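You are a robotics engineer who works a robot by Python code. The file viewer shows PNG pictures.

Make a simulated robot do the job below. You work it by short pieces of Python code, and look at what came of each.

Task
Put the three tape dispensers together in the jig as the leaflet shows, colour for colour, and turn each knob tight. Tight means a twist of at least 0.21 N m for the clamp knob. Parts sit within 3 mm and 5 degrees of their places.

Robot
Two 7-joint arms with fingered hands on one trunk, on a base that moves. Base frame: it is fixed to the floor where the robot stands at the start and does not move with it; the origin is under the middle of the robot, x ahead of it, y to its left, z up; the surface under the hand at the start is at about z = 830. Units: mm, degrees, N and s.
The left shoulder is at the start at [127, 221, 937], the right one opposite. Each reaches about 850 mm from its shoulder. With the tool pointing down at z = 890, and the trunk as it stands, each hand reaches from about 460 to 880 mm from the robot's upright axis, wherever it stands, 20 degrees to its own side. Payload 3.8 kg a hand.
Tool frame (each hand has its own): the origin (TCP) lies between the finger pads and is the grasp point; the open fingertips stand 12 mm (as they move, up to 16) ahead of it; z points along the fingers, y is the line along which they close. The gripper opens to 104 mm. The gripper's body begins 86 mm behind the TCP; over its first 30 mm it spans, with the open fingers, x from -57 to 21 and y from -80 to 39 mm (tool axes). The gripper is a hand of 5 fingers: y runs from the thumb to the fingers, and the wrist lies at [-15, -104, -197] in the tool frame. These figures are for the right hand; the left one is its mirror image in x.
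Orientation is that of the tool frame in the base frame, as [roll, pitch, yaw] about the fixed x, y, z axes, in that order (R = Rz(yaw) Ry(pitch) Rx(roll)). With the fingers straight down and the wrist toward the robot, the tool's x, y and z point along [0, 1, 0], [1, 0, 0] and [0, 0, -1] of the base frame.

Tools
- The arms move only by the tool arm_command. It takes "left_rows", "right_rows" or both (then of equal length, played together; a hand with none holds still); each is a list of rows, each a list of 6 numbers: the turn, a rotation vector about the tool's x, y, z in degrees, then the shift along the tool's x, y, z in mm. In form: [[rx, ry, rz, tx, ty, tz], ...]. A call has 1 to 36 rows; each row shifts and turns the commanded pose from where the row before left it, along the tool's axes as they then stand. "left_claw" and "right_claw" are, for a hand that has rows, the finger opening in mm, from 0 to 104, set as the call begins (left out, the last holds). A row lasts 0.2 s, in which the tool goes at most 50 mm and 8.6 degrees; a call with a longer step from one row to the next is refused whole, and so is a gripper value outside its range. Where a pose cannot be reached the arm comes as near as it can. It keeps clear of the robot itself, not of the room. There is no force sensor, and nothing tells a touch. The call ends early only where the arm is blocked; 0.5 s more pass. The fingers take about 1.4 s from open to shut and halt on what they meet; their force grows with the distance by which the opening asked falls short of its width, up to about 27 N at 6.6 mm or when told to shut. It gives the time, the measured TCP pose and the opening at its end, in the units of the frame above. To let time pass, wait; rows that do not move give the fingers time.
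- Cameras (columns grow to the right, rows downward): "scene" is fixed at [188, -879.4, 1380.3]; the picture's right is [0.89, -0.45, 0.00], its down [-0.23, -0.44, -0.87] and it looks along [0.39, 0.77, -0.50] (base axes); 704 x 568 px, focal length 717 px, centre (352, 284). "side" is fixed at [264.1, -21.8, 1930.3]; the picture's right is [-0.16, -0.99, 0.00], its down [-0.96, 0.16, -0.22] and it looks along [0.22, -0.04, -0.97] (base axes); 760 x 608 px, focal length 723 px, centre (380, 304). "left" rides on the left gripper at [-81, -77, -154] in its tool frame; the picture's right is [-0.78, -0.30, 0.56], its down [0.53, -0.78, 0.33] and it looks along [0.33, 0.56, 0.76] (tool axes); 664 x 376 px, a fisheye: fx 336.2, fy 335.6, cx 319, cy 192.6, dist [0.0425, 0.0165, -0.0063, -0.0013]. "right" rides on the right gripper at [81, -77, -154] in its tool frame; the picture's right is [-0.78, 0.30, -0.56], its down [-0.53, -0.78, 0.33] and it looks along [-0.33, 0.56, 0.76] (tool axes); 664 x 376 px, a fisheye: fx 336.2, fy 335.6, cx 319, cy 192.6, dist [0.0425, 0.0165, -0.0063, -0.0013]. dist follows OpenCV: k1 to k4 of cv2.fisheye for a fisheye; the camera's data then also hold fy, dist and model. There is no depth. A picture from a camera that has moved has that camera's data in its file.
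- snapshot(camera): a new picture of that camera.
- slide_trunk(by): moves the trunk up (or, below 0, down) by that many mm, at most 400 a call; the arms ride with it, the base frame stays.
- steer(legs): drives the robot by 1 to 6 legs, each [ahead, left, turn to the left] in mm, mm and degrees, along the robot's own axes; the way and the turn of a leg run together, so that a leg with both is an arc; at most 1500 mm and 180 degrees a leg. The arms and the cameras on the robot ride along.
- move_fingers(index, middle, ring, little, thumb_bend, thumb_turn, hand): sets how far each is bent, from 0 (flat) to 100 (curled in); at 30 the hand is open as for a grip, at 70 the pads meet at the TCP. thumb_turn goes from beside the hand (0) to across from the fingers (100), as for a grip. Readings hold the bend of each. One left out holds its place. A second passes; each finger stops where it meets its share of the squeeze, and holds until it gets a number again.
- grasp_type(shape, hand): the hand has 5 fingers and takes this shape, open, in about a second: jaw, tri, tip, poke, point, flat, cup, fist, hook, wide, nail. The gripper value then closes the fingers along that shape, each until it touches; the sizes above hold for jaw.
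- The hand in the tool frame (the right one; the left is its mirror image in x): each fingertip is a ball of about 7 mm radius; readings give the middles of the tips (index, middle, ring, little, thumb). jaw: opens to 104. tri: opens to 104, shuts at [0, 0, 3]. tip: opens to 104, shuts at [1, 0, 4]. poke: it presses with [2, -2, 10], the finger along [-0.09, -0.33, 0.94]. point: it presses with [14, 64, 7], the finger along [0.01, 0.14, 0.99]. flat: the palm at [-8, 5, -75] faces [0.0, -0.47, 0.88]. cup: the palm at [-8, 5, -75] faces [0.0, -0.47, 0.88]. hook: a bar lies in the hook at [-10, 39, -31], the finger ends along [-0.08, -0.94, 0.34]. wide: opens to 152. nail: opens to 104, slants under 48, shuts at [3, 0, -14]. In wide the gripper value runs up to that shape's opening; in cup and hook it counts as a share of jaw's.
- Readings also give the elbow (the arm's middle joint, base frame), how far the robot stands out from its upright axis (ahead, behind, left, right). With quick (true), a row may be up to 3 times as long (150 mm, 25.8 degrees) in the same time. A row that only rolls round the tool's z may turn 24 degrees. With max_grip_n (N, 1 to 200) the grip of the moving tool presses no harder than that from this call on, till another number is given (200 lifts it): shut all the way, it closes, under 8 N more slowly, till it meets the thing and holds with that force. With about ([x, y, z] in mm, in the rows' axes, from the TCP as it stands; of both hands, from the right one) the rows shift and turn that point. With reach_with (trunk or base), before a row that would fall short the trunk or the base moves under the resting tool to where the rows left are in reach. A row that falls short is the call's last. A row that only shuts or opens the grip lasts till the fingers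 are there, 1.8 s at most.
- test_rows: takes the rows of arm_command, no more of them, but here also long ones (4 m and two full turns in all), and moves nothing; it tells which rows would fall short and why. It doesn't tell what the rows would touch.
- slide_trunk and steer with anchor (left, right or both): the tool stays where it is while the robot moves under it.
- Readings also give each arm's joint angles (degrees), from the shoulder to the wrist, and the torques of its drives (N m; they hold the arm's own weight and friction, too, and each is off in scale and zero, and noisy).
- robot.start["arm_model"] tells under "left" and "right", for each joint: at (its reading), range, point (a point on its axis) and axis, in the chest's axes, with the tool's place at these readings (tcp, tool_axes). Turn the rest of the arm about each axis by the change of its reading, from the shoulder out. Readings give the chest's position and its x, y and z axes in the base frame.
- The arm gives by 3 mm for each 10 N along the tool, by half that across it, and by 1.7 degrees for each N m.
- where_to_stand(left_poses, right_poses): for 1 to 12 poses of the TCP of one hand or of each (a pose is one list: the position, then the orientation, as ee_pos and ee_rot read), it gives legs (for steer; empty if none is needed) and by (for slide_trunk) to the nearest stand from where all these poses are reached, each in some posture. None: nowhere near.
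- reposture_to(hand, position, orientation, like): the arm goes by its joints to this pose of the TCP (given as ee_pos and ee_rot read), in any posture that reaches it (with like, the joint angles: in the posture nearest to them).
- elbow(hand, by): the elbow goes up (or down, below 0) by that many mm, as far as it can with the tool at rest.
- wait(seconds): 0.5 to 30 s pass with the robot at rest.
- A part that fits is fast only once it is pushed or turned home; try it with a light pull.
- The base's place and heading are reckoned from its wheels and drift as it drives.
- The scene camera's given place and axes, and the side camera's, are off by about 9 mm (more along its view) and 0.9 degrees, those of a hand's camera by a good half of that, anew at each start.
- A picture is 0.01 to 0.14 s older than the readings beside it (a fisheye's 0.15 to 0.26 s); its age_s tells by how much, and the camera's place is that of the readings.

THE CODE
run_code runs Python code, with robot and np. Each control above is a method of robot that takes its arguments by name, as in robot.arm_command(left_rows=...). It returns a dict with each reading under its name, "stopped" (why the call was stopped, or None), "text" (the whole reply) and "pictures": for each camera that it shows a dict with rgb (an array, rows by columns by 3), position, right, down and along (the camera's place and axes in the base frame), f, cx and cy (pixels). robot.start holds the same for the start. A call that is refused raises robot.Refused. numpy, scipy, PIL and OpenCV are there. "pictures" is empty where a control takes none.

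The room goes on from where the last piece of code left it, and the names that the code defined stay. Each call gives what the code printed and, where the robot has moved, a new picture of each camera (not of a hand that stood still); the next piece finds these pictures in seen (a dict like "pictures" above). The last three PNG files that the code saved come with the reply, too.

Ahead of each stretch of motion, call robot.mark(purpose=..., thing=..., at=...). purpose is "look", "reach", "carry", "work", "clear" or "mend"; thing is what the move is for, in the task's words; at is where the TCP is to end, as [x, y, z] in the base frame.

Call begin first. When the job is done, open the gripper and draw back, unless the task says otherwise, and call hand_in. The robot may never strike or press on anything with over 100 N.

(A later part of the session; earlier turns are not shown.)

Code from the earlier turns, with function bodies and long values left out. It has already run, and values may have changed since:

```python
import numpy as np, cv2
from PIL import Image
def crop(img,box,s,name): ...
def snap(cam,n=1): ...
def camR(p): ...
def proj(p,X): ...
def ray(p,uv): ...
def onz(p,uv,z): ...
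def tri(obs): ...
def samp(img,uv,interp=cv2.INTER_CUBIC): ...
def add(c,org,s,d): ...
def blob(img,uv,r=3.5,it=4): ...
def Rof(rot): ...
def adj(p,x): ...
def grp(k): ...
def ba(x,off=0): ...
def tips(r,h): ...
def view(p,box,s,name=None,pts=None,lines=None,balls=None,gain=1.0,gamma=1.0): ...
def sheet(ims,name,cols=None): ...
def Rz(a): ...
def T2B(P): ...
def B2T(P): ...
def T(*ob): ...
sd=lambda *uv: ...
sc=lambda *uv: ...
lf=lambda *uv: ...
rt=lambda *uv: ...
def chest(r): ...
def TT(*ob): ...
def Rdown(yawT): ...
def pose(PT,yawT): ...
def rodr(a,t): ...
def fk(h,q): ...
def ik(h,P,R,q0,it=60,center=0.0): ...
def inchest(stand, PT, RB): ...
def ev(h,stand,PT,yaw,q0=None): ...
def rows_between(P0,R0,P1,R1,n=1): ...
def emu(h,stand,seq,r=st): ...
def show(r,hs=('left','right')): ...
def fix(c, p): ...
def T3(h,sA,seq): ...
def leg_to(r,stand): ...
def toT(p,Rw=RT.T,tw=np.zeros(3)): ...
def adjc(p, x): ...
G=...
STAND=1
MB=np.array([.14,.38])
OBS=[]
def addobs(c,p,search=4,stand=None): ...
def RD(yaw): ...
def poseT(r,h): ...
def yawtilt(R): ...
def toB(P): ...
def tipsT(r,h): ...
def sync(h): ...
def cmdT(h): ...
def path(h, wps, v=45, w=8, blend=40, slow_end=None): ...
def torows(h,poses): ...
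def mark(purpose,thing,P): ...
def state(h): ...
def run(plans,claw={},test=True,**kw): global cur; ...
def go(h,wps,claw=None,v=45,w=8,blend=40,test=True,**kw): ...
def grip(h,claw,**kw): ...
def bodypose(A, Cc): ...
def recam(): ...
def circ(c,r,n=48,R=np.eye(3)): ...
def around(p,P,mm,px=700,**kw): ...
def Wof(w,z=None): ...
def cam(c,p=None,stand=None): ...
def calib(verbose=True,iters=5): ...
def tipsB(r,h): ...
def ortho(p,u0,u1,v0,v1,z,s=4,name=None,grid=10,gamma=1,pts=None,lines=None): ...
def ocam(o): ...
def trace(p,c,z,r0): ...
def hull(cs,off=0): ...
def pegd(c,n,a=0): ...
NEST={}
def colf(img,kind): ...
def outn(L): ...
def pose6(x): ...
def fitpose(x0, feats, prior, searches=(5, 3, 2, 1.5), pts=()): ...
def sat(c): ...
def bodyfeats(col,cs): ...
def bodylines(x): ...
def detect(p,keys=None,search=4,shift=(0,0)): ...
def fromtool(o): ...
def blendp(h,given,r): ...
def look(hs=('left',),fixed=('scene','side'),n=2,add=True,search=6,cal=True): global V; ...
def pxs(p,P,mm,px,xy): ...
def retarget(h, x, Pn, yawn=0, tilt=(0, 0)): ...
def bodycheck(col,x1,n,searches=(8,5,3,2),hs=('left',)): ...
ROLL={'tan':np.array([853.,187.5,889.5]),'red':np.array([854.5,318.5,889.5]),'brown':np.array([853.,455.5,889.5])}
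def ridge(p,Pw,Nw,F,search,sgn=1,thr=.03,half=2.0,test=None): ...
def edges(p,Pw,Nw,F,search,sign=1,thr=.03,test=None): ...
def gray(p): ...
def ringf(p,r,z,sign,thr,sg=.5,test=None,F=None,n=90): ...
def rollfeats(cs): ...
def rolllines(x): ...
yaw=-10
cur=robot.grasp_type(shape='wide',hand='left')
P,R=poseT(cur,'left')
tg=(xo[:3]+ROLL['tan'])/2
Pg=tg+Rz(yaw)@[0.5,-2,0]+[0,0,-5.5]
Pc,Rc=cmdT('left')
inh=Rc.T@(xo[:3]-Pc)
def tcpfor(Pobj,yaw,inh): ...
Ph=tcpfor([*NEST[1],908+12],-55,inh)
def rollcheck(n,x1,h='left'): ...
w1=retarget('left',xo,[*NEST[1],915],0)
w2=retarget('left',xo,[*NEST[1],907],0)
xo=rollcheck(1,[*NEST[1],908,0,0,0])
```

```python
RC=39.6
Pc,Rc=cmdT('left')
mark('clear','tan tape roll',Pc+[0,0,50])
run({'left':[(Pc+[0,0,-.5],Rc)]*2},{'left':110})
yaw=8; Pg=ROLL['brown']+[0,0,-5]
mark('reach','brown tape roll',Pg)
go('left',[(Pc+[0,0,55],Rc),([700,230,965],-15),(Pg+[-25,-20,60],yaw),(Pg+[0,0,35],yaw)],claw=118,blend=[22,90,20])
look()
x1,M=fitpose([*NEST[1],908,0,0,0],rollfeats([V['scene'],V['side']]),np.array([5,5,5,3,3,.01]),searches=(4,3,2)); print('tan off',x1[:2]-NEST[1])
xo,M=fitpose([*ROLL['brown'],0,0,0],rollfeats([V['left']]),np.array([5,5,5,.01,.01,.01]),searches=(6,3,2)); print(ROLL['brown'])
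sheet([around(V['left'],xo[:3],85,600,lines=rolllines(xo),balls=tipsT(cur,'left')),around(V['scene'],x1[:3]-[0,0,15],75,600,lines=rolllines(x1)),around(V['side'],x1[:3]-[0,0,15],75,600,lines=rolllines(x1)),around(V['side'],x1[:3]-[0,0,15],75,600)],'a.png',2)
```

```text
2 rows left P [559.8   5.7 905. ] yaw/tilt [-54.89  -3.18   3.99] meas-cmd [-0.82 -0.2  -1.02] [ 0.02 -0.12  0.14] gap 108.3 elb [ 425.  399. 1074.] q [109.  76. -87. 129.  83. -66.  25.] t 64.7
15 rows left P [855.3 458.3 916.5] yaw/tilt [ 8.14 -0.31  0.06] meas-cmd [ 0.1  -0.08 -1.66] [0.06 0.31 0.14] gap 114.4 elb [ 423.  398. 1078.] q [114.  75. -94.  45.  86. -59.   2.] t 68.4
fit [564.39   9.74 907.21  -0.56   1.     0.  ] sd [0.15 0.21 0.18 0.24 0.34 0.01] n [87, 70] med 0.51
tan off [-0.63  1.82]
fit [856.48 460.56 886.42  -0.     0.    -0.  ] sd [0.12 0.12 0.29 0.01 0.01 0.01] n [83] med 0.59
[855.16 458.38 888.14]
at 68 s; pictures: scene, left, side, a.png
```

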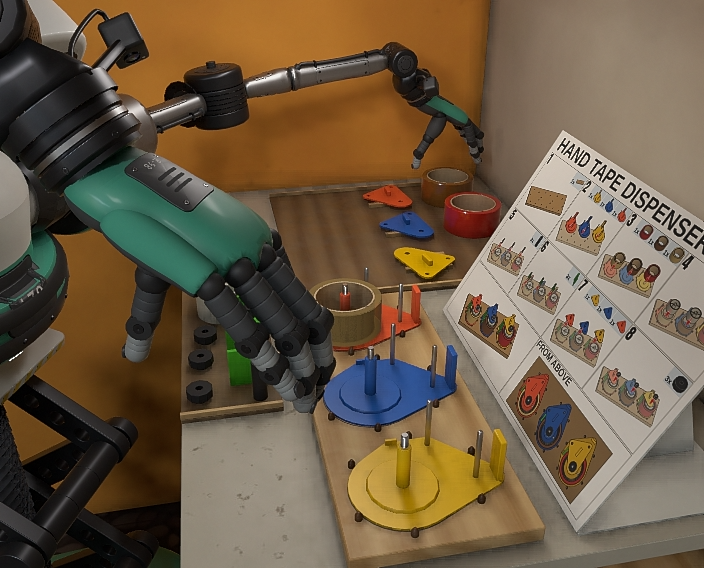

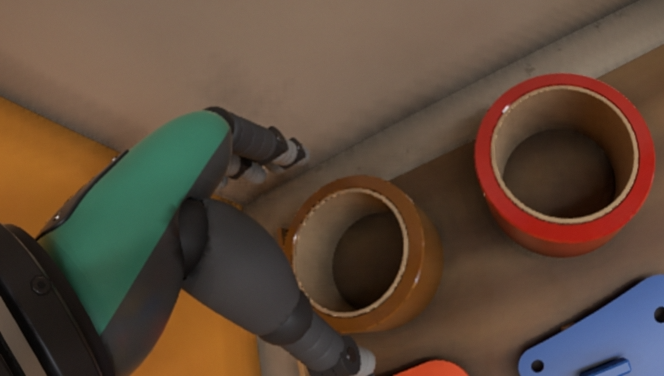

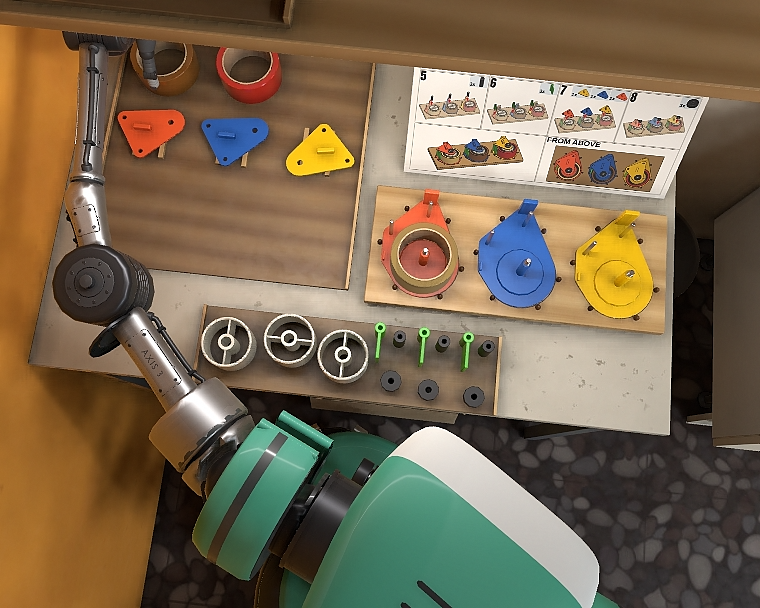

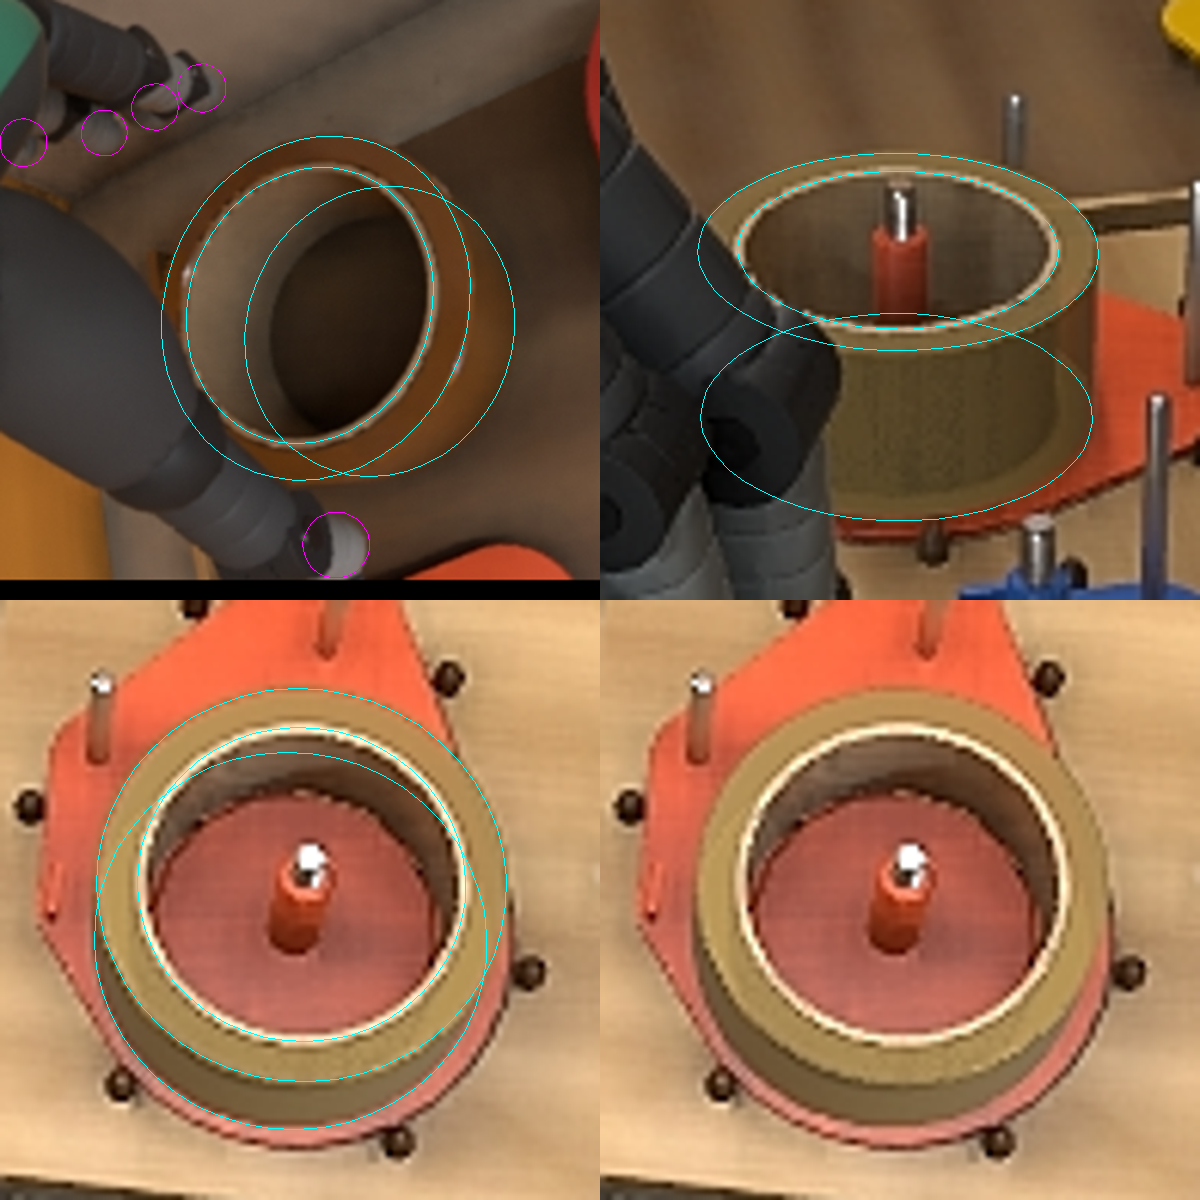

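```python
def pickroll(nm,xo,yaw):
    tg=(xo[:3]+ROLL[nm])/2
    Pg=tg+Rz(yaw)@[0.5,-2,0]+[0,0,-4.5]
    mark('reach',nm+' tape roll',Pg)
    go('left',[(Pg,yaw)],v=20)
    grip('left',88)
    assert 92<cur['left_finger_gap']<99
pickroll('brown',xo,yaw)
Pc,Rc=cmdT('left'); inh=np.array([3.,2.5,-1.5])
Ph=tcpfor([*NEST[2],907+13],-55,inh)
mark('carry','brown tape roll',Ph-[0,0,12])
go('left',[(Pc+[0,0,45],yaw),([650,200,995],-20),([570,-30,1000],-45),(Ph+[0,0,78],-55),(Ph,-55)],blend=[22,90,50,22],v=[35,45,45,45,25])
xo=rollcheck(2,[*NEST[2],919,-4,-3,0])
```

```text
3 rows left P [857.  457.6 879.9] yaw/tilt [ 8.14 -0.31  0.06] meas-cmd [ 0.44 -0.   -2.9 ] [0.06 0.31 0.14] gap 114.4 elb [ 423.  396. 1070.] q [109.  75. -94.  46.  89. -54.   3.] t 69.4
1 rows left P [855.8 457.2 882.7] yaw/tilt [ 8.14 -0.11  0.08] meas-cmd [-0.82 -0.35 -0.1 ] [0.08 0.11 0.14] gap 93.6 elb [ 423.  396. 1070.] q [109.  75. -94.  46.  89. -54.   3.] t 70.7
tips [[-5.6, 54.3, 4.3], [10.9, 51.6, 4.1], [27.1, 48.9, 0.5], [43.0, 48.6, -14.9], [0.2, -59.7, 1.1]] bend [33.0, 35.0, 38.0, 39.0, 34.0, 98.0]
21 rows left P [ 559.9 -141.6  918.1] yaw/tilt [-55.06  -0.02  -0.14] meas-cmd [-1.22 -0.14 -0.43] [-0.14  0.02 -0.06] gap 90.6 elb [ 492.  283. 1086.] q [110.  48. -88. 117.  72. -65.  42.] t 75.4
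obs left 6 median px err [ 1.49 -0.14]
rms 0.87 E [-1.45  5.65  5.23 -0.61  0.19 -0.3 ] [-0.39 -2.4   0.18  0.35  0.29 -0.14] z 5.0 W [ 2.06 -0.76 -0.12] sd 1.1437845492713696 [0.75 1.08 0.09] last n [-0.61 -1.12 -0.36 -0.26 -0.06 -0.1 ]
fit [ 560.06 -139.72  922.78   -4.38    2.85   -0.  ] sd [0.12 0.09 0.14 0.22 0.24 0.01] n [56, 57, 28] med 0.85
bottom centre [ 557.67 -143.39  874.98] off [-7.29 -1.57]
at 75 s; pictures: scene, left, side, a.png
```

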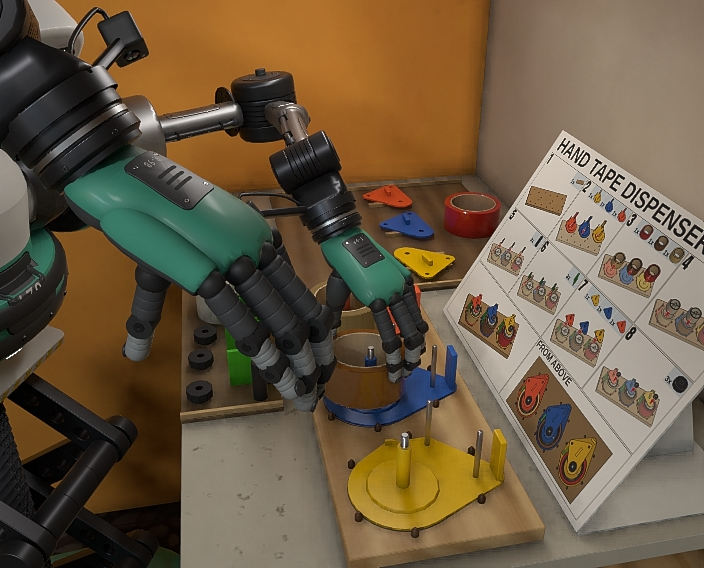

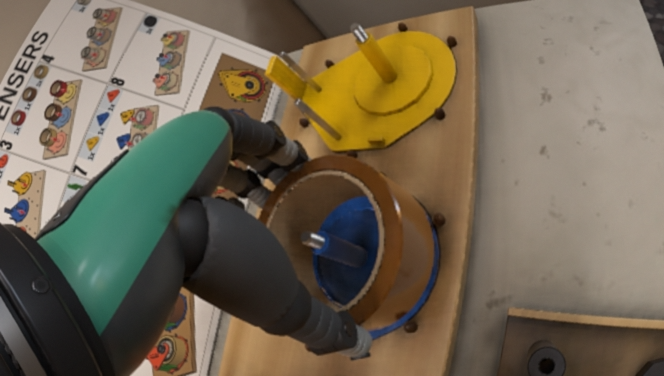

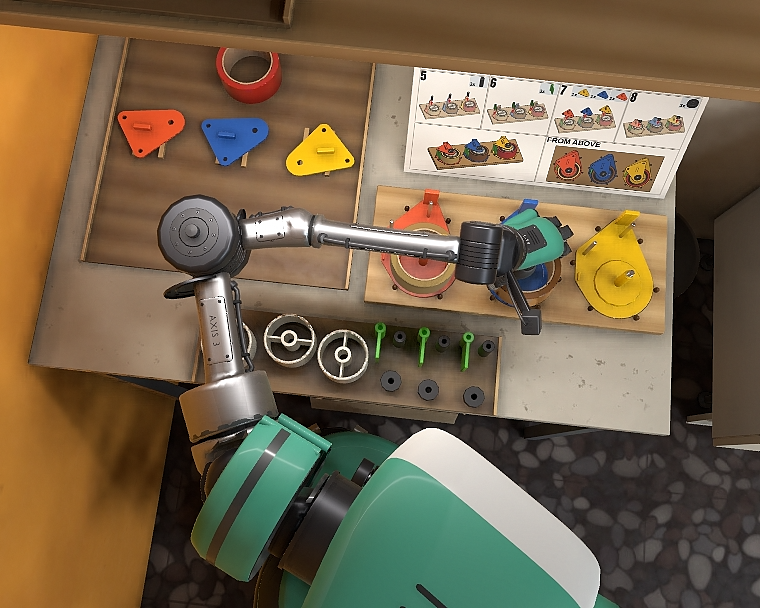

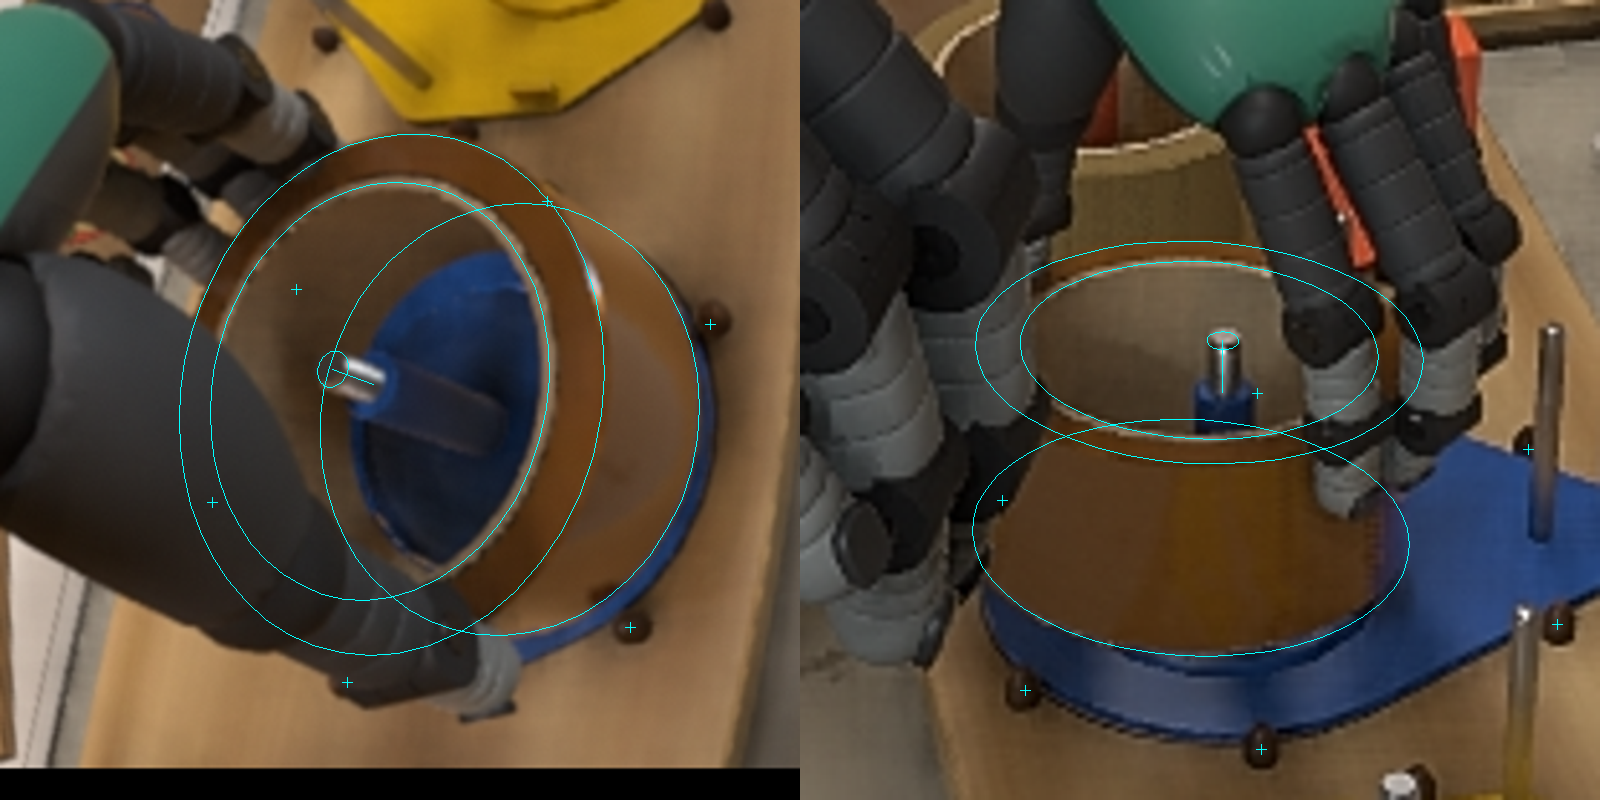

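```python
tg=NEST[2]+[.3,.3]
w1=retarget('left',xo,[*tg,916],0); w2=retarget('left',xo,[*tg,907],0)
mark('carry','brown tape roll',w2[0])
go('left',[w1,w2],v=[8,5],w=5,blend=1)
xo=rollcheck(2,[*NEST[2],908,0,0,0])
```

```text
4 rows left P [ 565.1 -143.3  903.5] yaw/tilt [-54.88   2.5    4.43] meas-cmd [-1.43 -0.23  0.83] [0.05 0.34 0.04] gap 92.5 elb [ 499.  268. 1085.] q [110.  45. -90. 115.  69. -68.  42.] t 76.7
obs left 7 median px err [ 1.37 -0.65]
rms 0.88 E [-1.53  5.62  5.09 -0.64  0.2  -0.29] [-0.36 -2.32  0.16  0.35  0.28 -0.14] z 5.09 W [ 2.13 -0.82 -0.12] sd 1.140367533213182 [0.74 1.06 0.09] last n [-1.04 -0.66 -1.28 -0.31 -0.    0.04]
fit [ 565.24 -141.06  907.84   -0.43    0.32   -0.  ] sd [0.12 0.09 0.13 0.23 0.26 0.01] n [55, 64, 30] med 0.62
bottom centre [ 564.97 -141.42  859.85] off [0.  0.4]
at 77 s; pictures: scene, left, side, a.png
```

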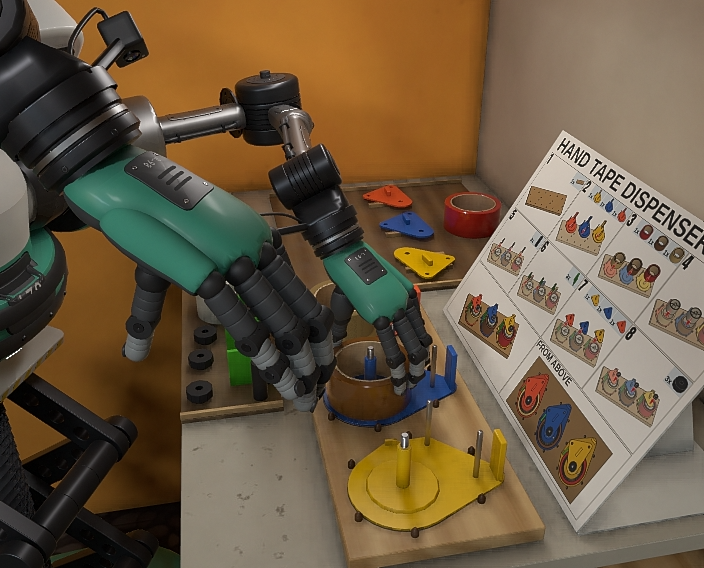

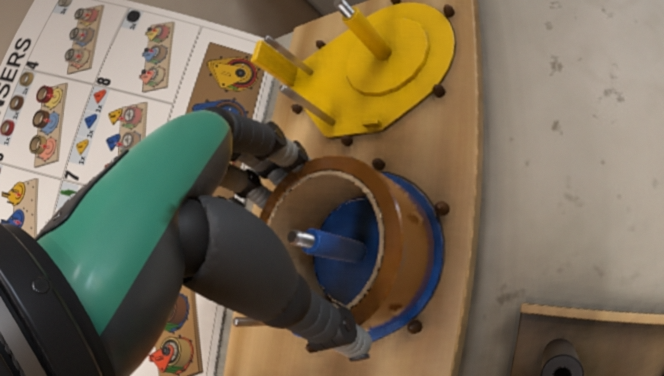

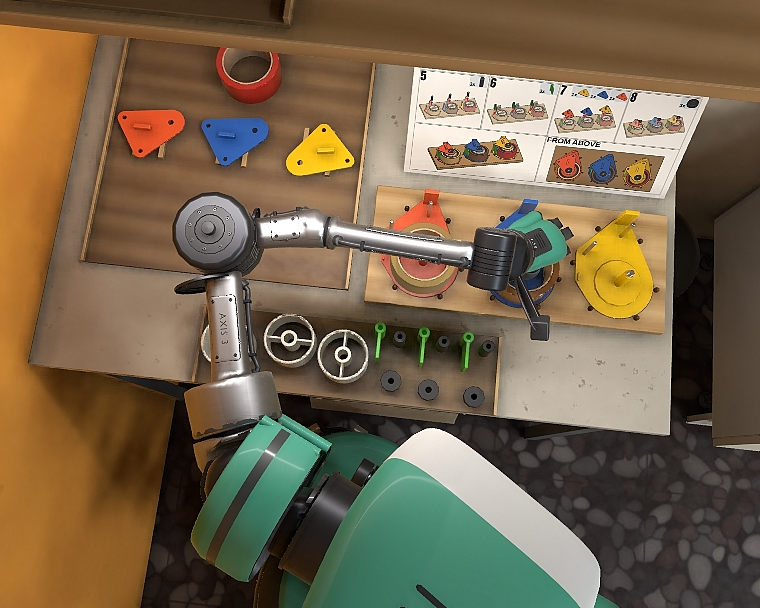

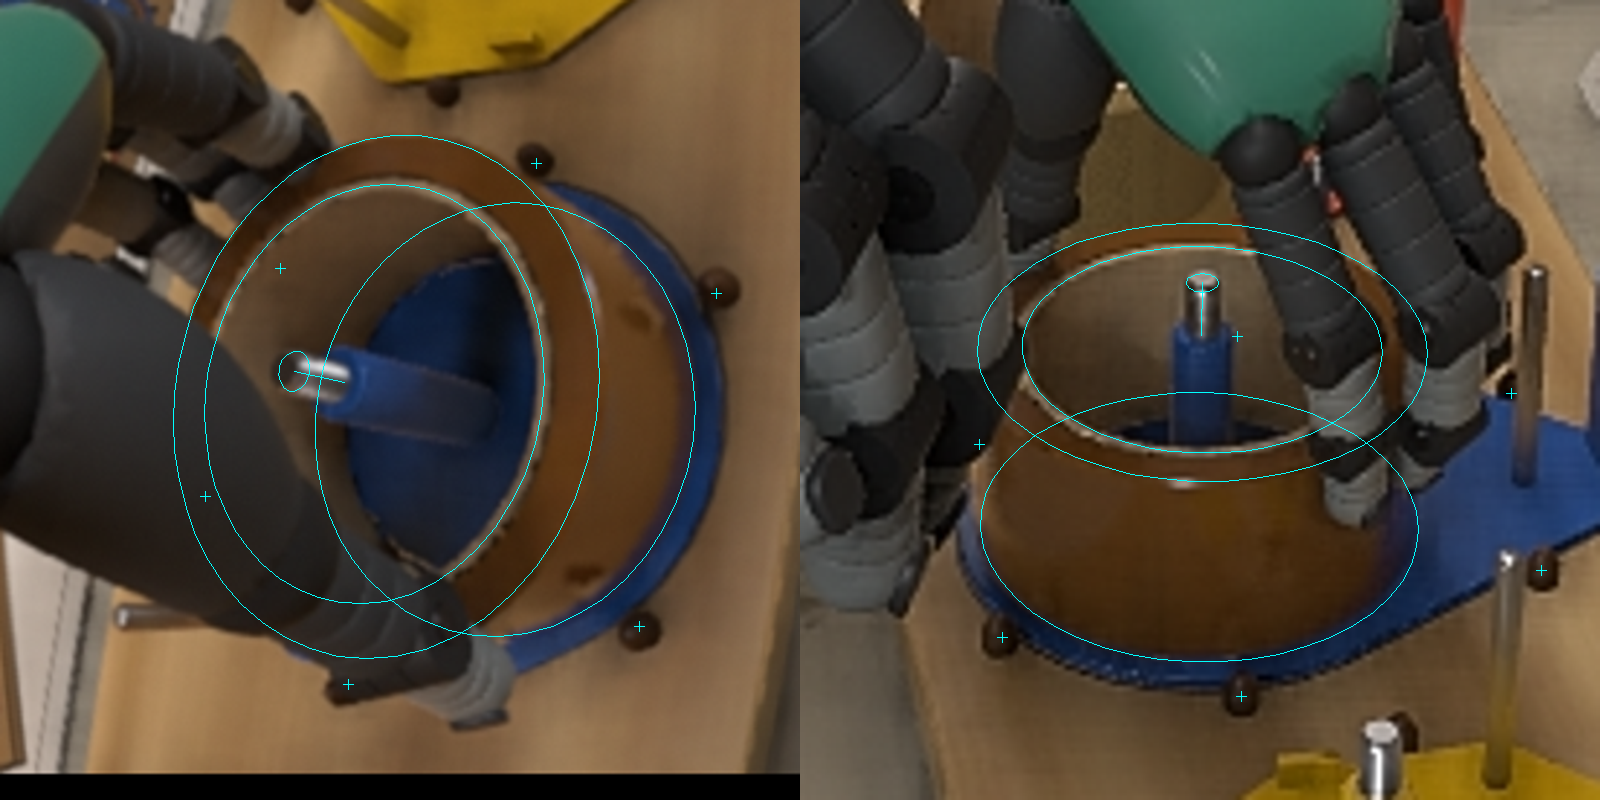

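```python
Pc,Rc=cmdT('left')
mark('clear','brown tape roll',Pc+[0,0,50])
run({'left':[(Pc+[0,0,-.5],Rc)]*2},{'left':110})
yaw=-5; Pg=ROLL['red']+[0,0,-5]
mark('reach','red tape roll',Pg)
go('left',[(Pc+[0,0,62],Rc),([640,140,975],-25),(Pg+[-25,-20,60],yaw),(Pg+[0,0,35],yaw)],claw=120,blend=[22,90,20])
look()
x1,M=fitpose([*NEST[2],908,0,0,0],rollfeats([V['scene'],V['side']]),np.array([5,5,5,3,3,.01]),searches=(4,3,2)); print('brown off',x1[:2]-NEST[2])
xo,M=fitpose([*ROLL['red'],0,0,0],rollfeats([V['left']]),np.array([5,5,5,.01,.01,.01]),searches=(6,3,2)); print(ROLL['red'])
sheet([around(V['left'],xo[:3],85,530,lines=rolllines(xo),balls=tipsT(cur,'left')),around(V['scene'],x1[:3]-[0,0,15],75,530,lines=rolllines(x1)),around(V['side'],x1[:3]-[0,0,15],75,530)],'a.png')
```

```text
2 rows left P [ 566.1 -141.9  901.8] yaw/tilt [-54.99   2.63   4.26] meas-cmd [-0.5   1.28 -0.47] [-0.11  0.23 -0.08] gap 111.4 elb [ 499.  268. 1084.] q [110.  45. -90. 115.  69. -68.  42.] t 79.0
16 rows left P [857.1 321.  916.6] yaw/tilt [-4.95 -0.08  0.21] meas-cmd [ 0.    0.67 -1.85] [0.21 0.08 0.05] gap 121.7 elb [ 430.  395. 1072.] q [105.  74. -83.  63.  81. -61.  10.] t 83.4
fit [ 564.43 -140.6   907.38   -0.62    0.65   -0.  ] sd [0.15 0.17 0.16 0.21 0.3  0.01] n [85, 79] med 0.46
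brown off [-0.53  1.22]
fit [858.82 321.27 887.31  -0.     0.    -0.  ] sd [0.13 0.1  0.27 0.01 0.01 0.01] n [82] med 0.39
[857.12 320.32 888.44]
at 83 s; pictures: scene, left, side, a.png
```

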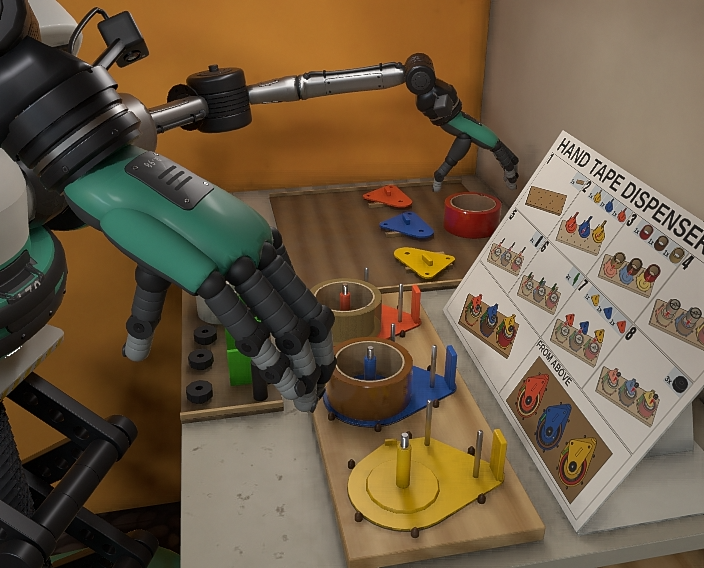

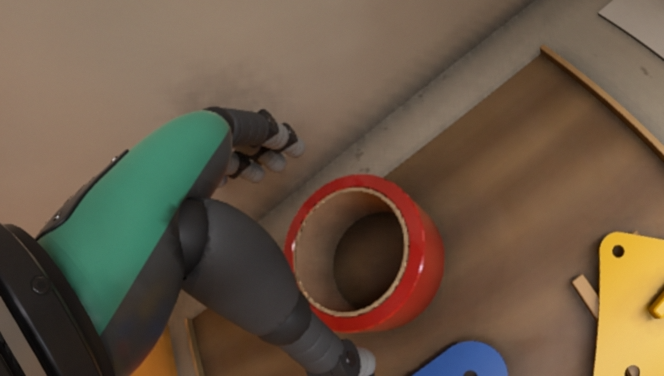

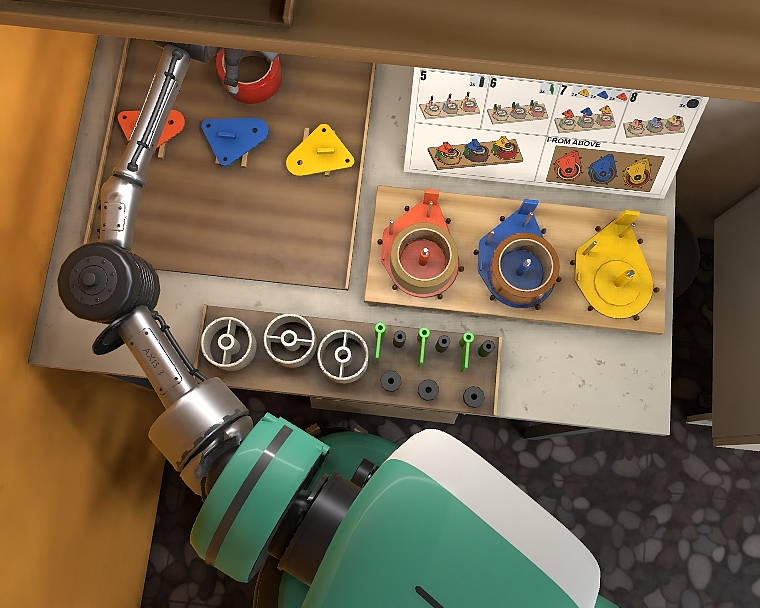

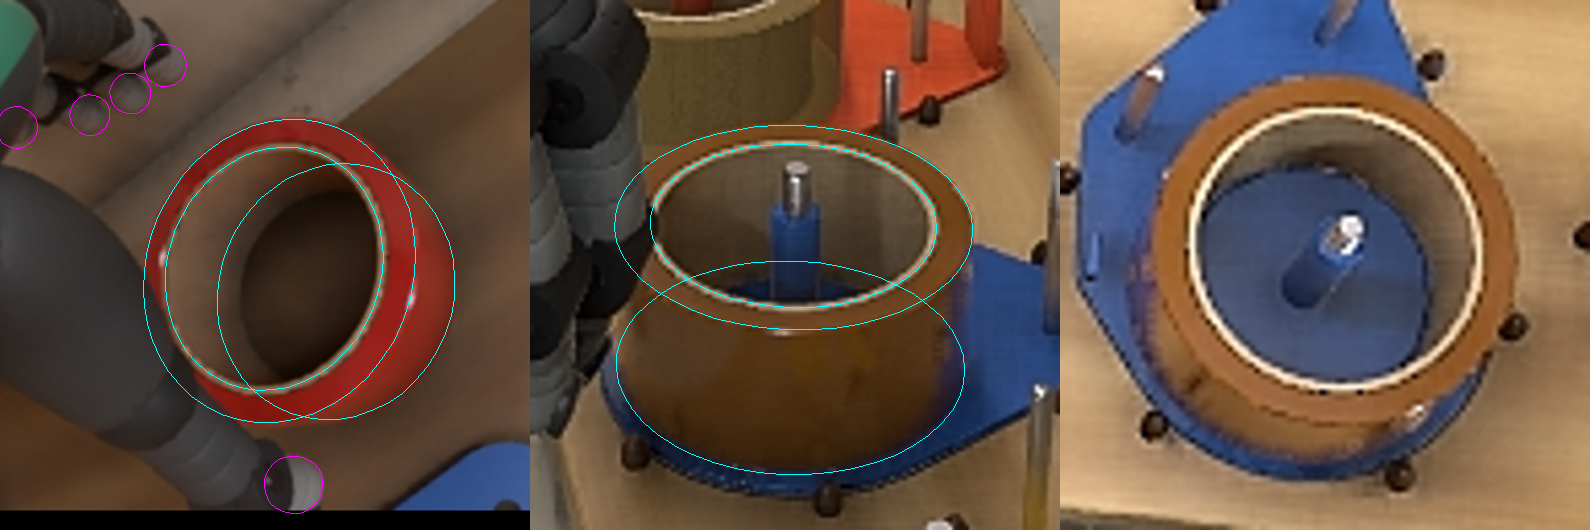

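```python
pickroll('red',xo,yaw)
Pc,Rc=cmdT('left'); inh=np.array([1.5,0.5,-2.5])
Ph=tcpfor([*NEST[3],907+13],-55,inh)
mark('carry','red tape roll',Ph-[0,0,12])
go('left',[(Pc+[0,0,45],yaw),([640,160,995],-25),([568,-100,1000],-48),(Ph+[0,0,78],-55),(Ph,-55)],blend=[22,90,70,22],v=[35,45,45,45,25])
xo=rollcheck(3,[*NEST[3],920,-4,0,0])
```

```text
3 rows left P [858.6 319.7 880.6] yaw/tilt [-4.95 -0.08  0.21] meas-cmd [ 0.35  0.89 -2.79] [0.21 0.08 0.05] gap 121.7 elb [ 426.  392. 1064.] q [100.  74. -84.  64.  81. -56.  11.] t 84.4
1 rows left P [858.5 318.7 882.9] yaw/tilt [-4.85  0.12  0.19] meas-cmd [ 0.21 -0.08 -0.49] [ 0.19 -0.12  0.15] gap 93.0 elb [ 430.  393. 1060.] q [100.  74. -84.  64.  81. -56.  11.] t 85.7
tips [[-6.8, 53.7, 3.9], [11.8, 51.4, 3.8], [28.3, 47.9, 1.1], [42.7, 48.2, -14.4], [-0.6, -57.4, 1.0]] bend [34.0, 36.0, 39.0, 40.0, 34.0, 98.0]
22 rows left P [ 564.  -290.1  917. ] yaw/tilt [-55.05  -0.36  -0.01] meas-cmd [ 0.54  1.86 -0.51] [-0.01  0.36 -0.05] gap 98.3 elb [ 505.  134. 1082.] q [107.  19. -87.  88.  69. -66.  43.] t 91.2
fit [ 565.26 -287.2   922.69   -3.01    3.25   -0.  ] sd [0.15 0.12 0.15 0.31 0.32 0.01] n [51, 57, 28] med 0.9
bottom centre [ 562.54 -289.72  874.84] off [-2.4  1.8]
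at 91 s; pictures: scene, left, side, a.png
```

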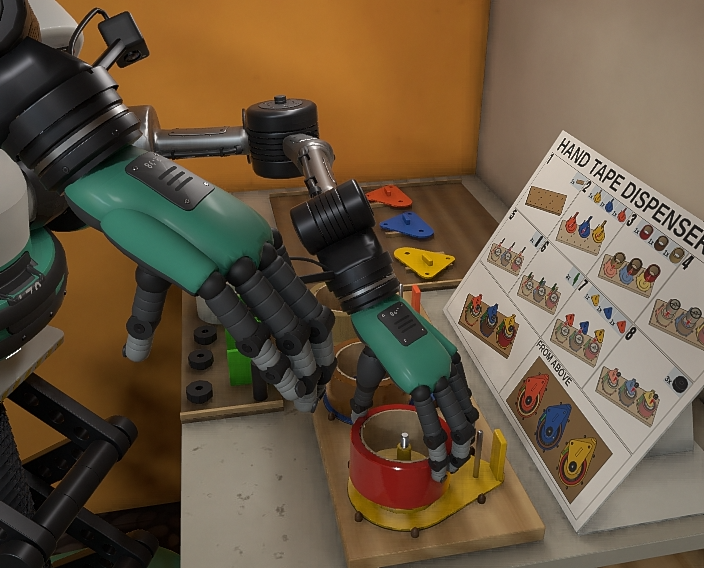

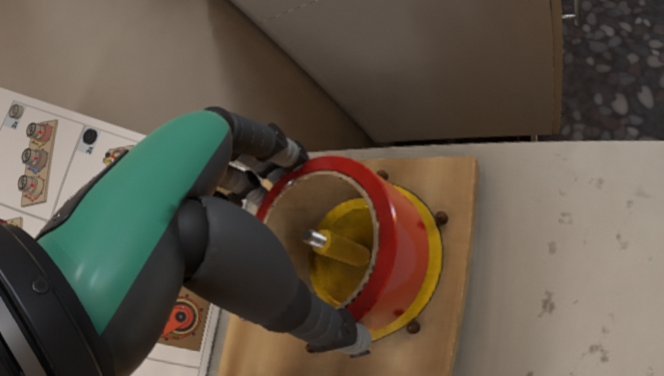

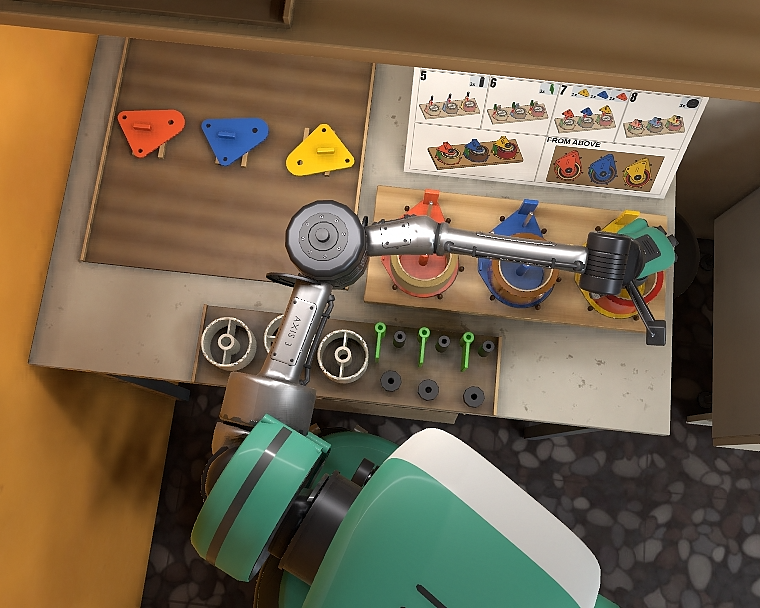

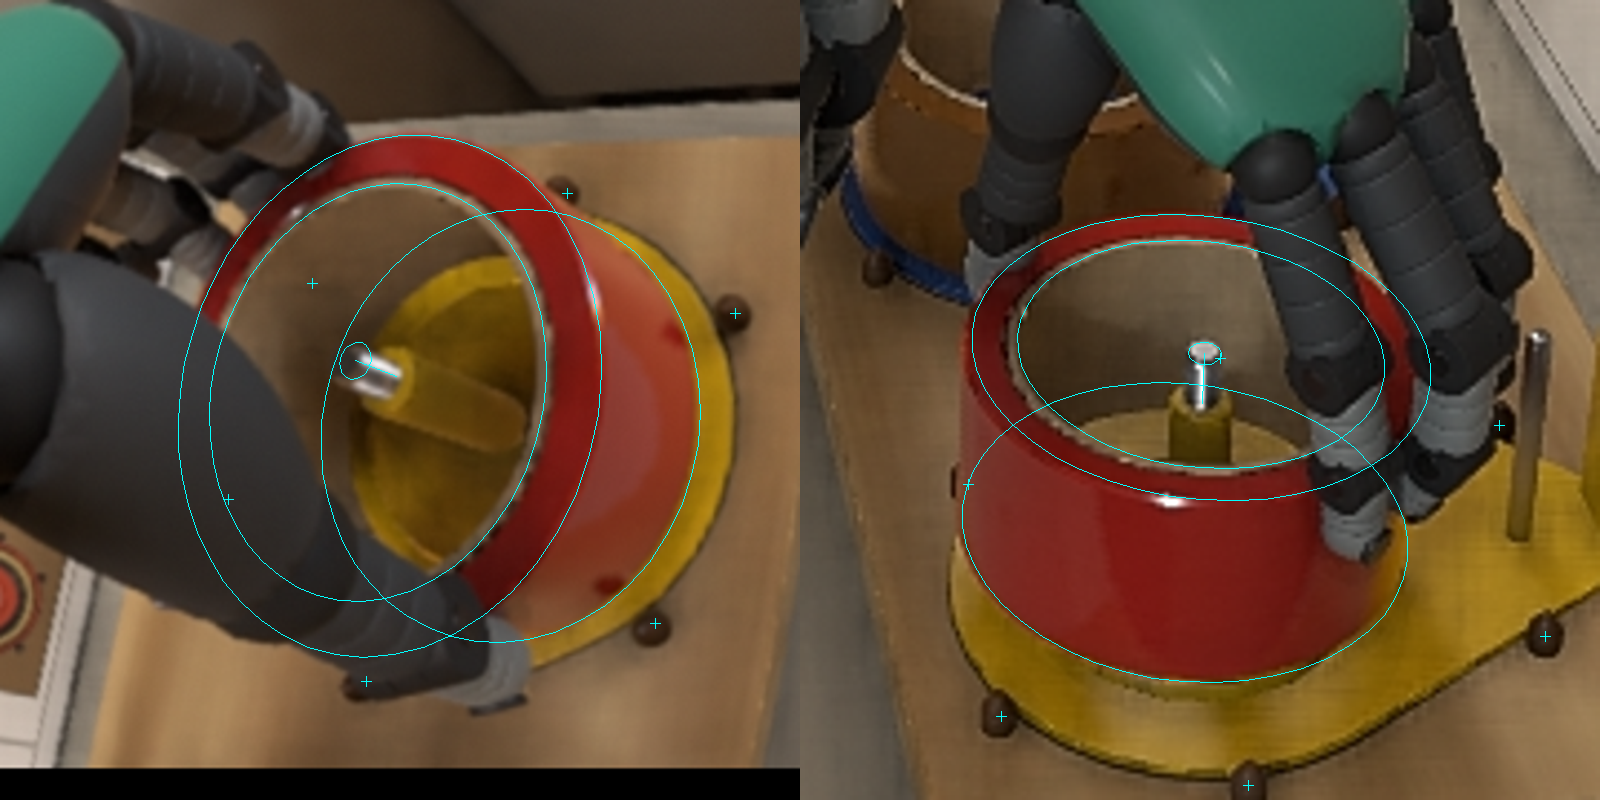

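```python
def manual(h,P,mm,px,picks):
    ob={k:pxs(V[h],P,mm,px,xy)+MB*.5 for k,xy in picks.items()}
    o=V.get('o'+h)
    if o is None:
        o=dict(c=h,stand=STAND,p=V['raw'+h],ob={},n=np.zeros(6),r=cur); OBS.append(o); V['o'+h]=o
    o['ob'].update(ob); calib(iters=3); recam()
manual('left',xo[:3]-[0,0,15],80,800,dict(p3c=(733,315),p3d=(652,629),p3b=(564,193)))
xo,M=fitpose(xo,rollfeats([V['left'],V['scene'],V['side']]),np.array([5,5,5,3,3,.01]),searches=(4,3,2))
tg=NEST[3]+[0,0]
w1=retarget('left',xo,[*tg,916],0); w2=retarget('left',xo,[*tg,907],0)
mark('carry','red tape roll',w2[0])
go('left',[w1,w2],v=[8,5],w=5,blend=1)
xo=rollcheck(3,[*NEST[3],908,0,0,0])
```

```text
rms 21.13 E [-1.51  5.59  5.11 -0.65  0.2  -0.29] [-0.37 -2.32  0.2   0.35  0.28 -0.14] z 5.1 W [ 2.12 -0.77 -0.12] sd 1.140533150397109 [0.74 1.06 0.09] last n [ 0.07 -0.05 -0.09 -0.    0.02 -0.03]
fit [ 565.25 -287.34  922.67   -2.74    3.32   -0.  ] sd [0.14 0.11 0.14 0.27 0.28 0.01] n [53, 57, 28] med 0.81
4 rows left P [ 562.4 -294.5  901.3] yaw/tilt [-55.03   3.29   2.79] meas-cmd [-1.03  1.4  -0.23] [ 0.05  0.03 -0.04] gap 98.3 elb [ 502.  121. 1084.] q [108.  16. -89.  87.  65. -67.  44.] t 92.2
obs left 2 median px err [ 0.37 -0.66]
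rms 21.02 E [-1.44  5.61  5.06 -0.65  0.18 -0.31] [-0.3  -2.25  0.22  0.35  0.28 -0.14] z 5.21 W [ 2.13 -0.79 -0.12] sd 1.1340344886343765 [0.73 1.03 0.09] last n [-0.26  0.15 -0.51 -0.13 -0.21 -0.38]
fit [ 564.45 -291.3   907.95   -0.24   -0.16   -0.  ] sd [0.13 0.1  0.15 0.27 0.33 0.01] n [53, 67, 24] med 1.04
bottom centre [ 564.58 -291.51  859.95] off [-0.37  0.01]
at 92 s; pictures: scene, left, side, a.png
```

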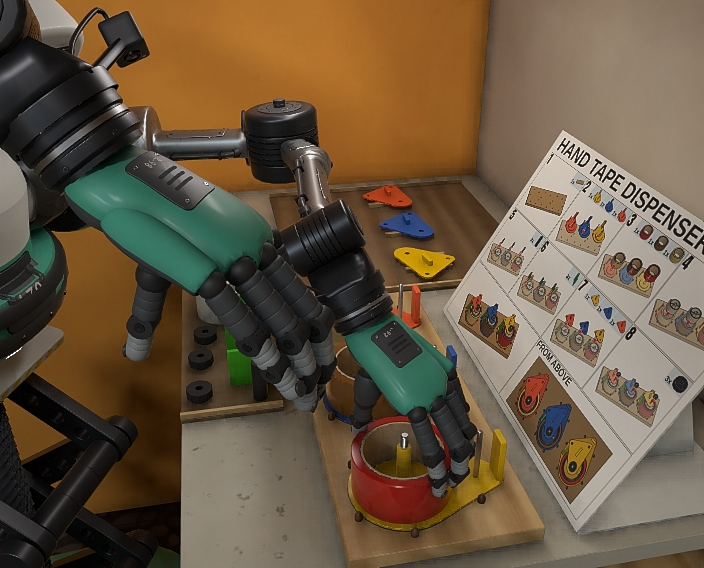

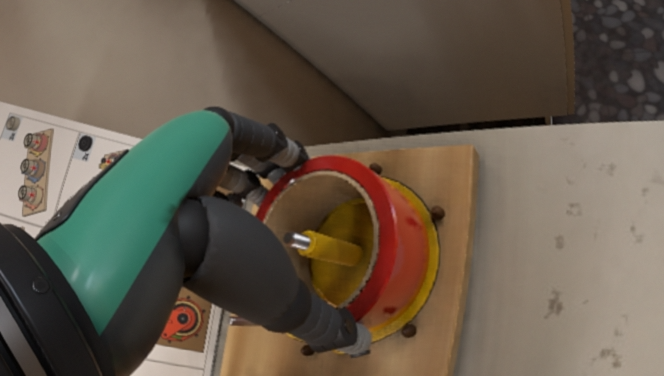

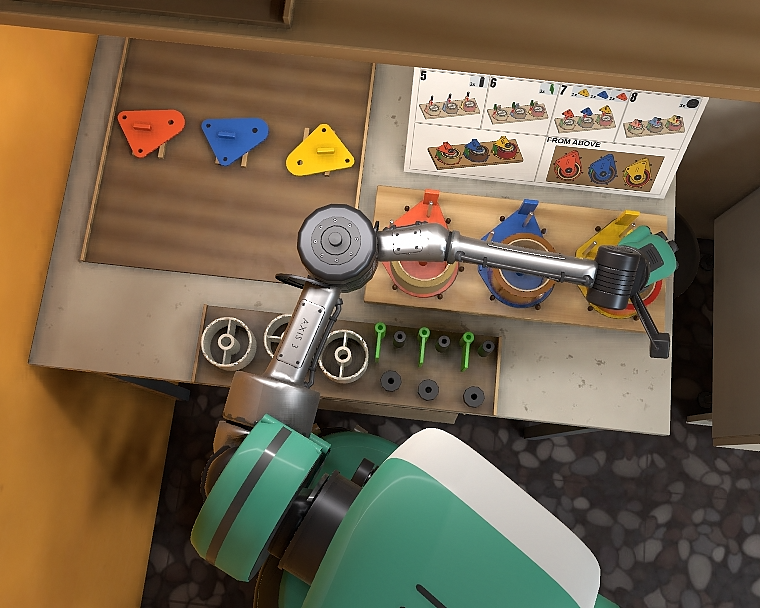

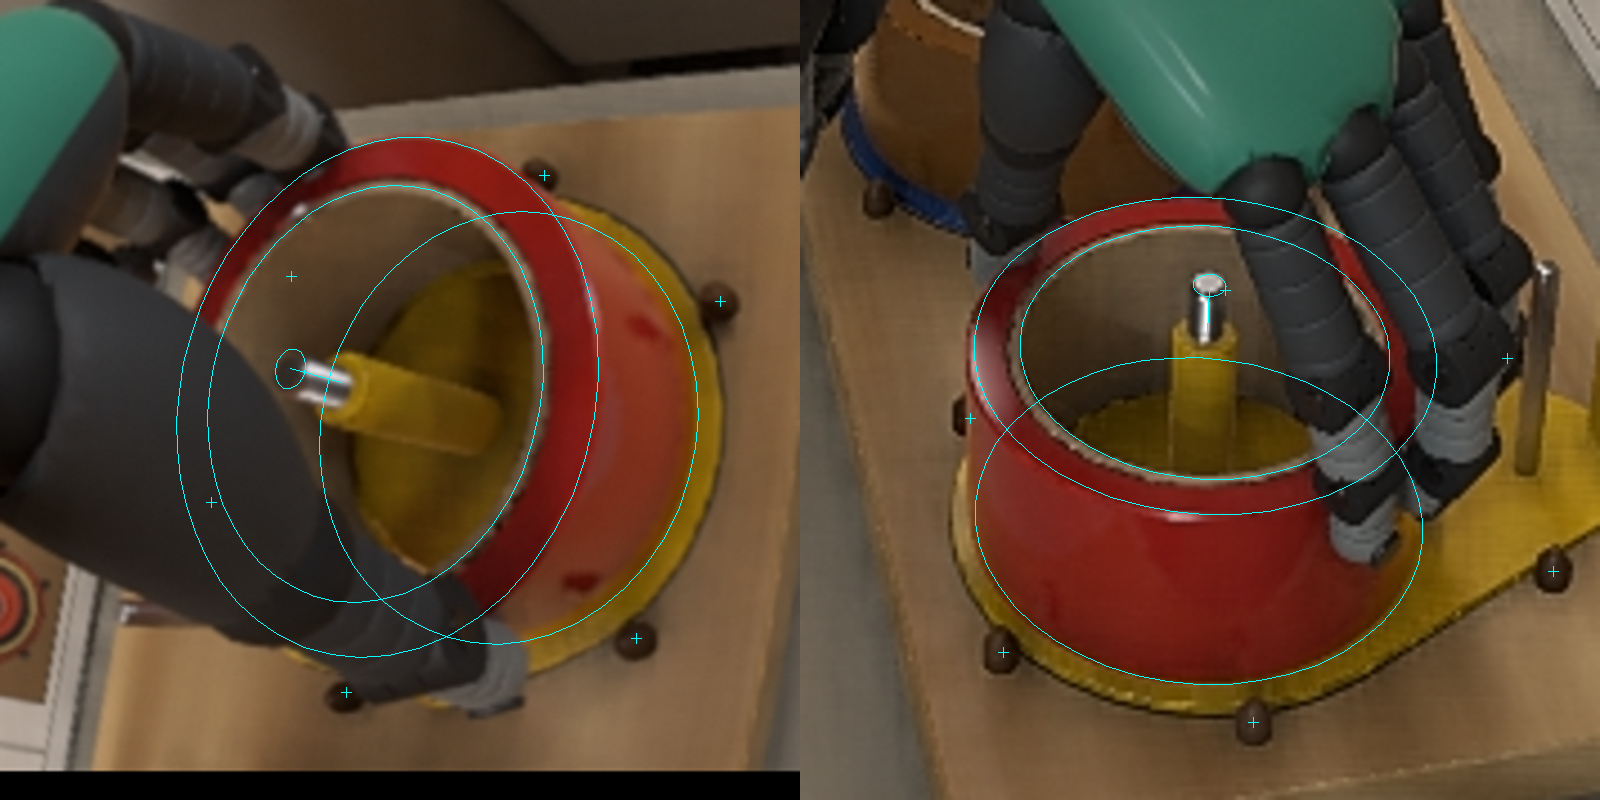

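```python
OBS.pop(-2); calib()
BL=np.array([717.5,52.3,841.4]); TLf=np.array([865.1,52.,1099.5]); ev_=(TLf-BL)/np.linalg.norm(TLf-BL); print(np.linalg.norm(TLf-BL))
def leaf(p,a0,a1,b0,b1,s):
    A,B=np.meshgrid(np.arange(a0,a1,1/s),np.arange(b1,b0,-1/s)); Pw=BL+A[...,None]*[0,-1,0]+B[...,None]*ev_
    return samp(p['rgb'],proj(p,Pw),cv2.INTER_LANCZOS4)
LO=[o for o in OBS if o['c']=='left' and 'p' in o]
for i,o in enumerate(LO): print(i,ocam(o)['position'].round(0),end='; ')
ims=[Image.fromarray(leaf(ocam(LO[i]),0,416,0,297,1.25)) for i in range(2,len(LO))][:20]
sheet([im.resize((390,278)) for im in ims],'a.png',4)
```

```text
rms 0.87 E [-1.45  5.62  5.03 -0.65  0.19 -0.3 ] [-0.29 -2.23  0.19  0.35  0.28 -0.14] z 5.19 W [ 2.15 -0.83 -0.12] sd 1.133806626275833 [0.73 1.03 0.09] last n [-0.27  0.16 -0.53 -0.13 -0.21 -0.42]
297.32383019193065
0 [ 335.  161. 1229.]; 1 [ 336.  161. 1229.]; 2 [ 418.  -72. 1229.]; 3 [ 484.  111. 1089.]; 4 [ 464.  156. 1033.]; 5 [ 456. -172. 1064.]; 6 [ 434.  -82. 1043.]; 7 [ 420. -128. 1033.]; 8 [ 420. -158. 1020.]; 9 [ 475.  269. 1077.]; 10 [ 466.  -47. 1070.]; 11 [ 464.  -62. 1036.]; 12 [ 478.  396. 1077.]; 13 [ 470. -353. 1083.]; 14 [ 441. -368. 1040.]; 15 [ 434. -368. 1009.]; 16 [ 455.   30. 1065.]; 17 [ 463.   17. 1063.]; 18 [ 454. -121. 1068.]; 19 [ 452. -134. 1050.]; 20 [ 448. -280. 1046.];
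at 92 s; pictures: a.png
```

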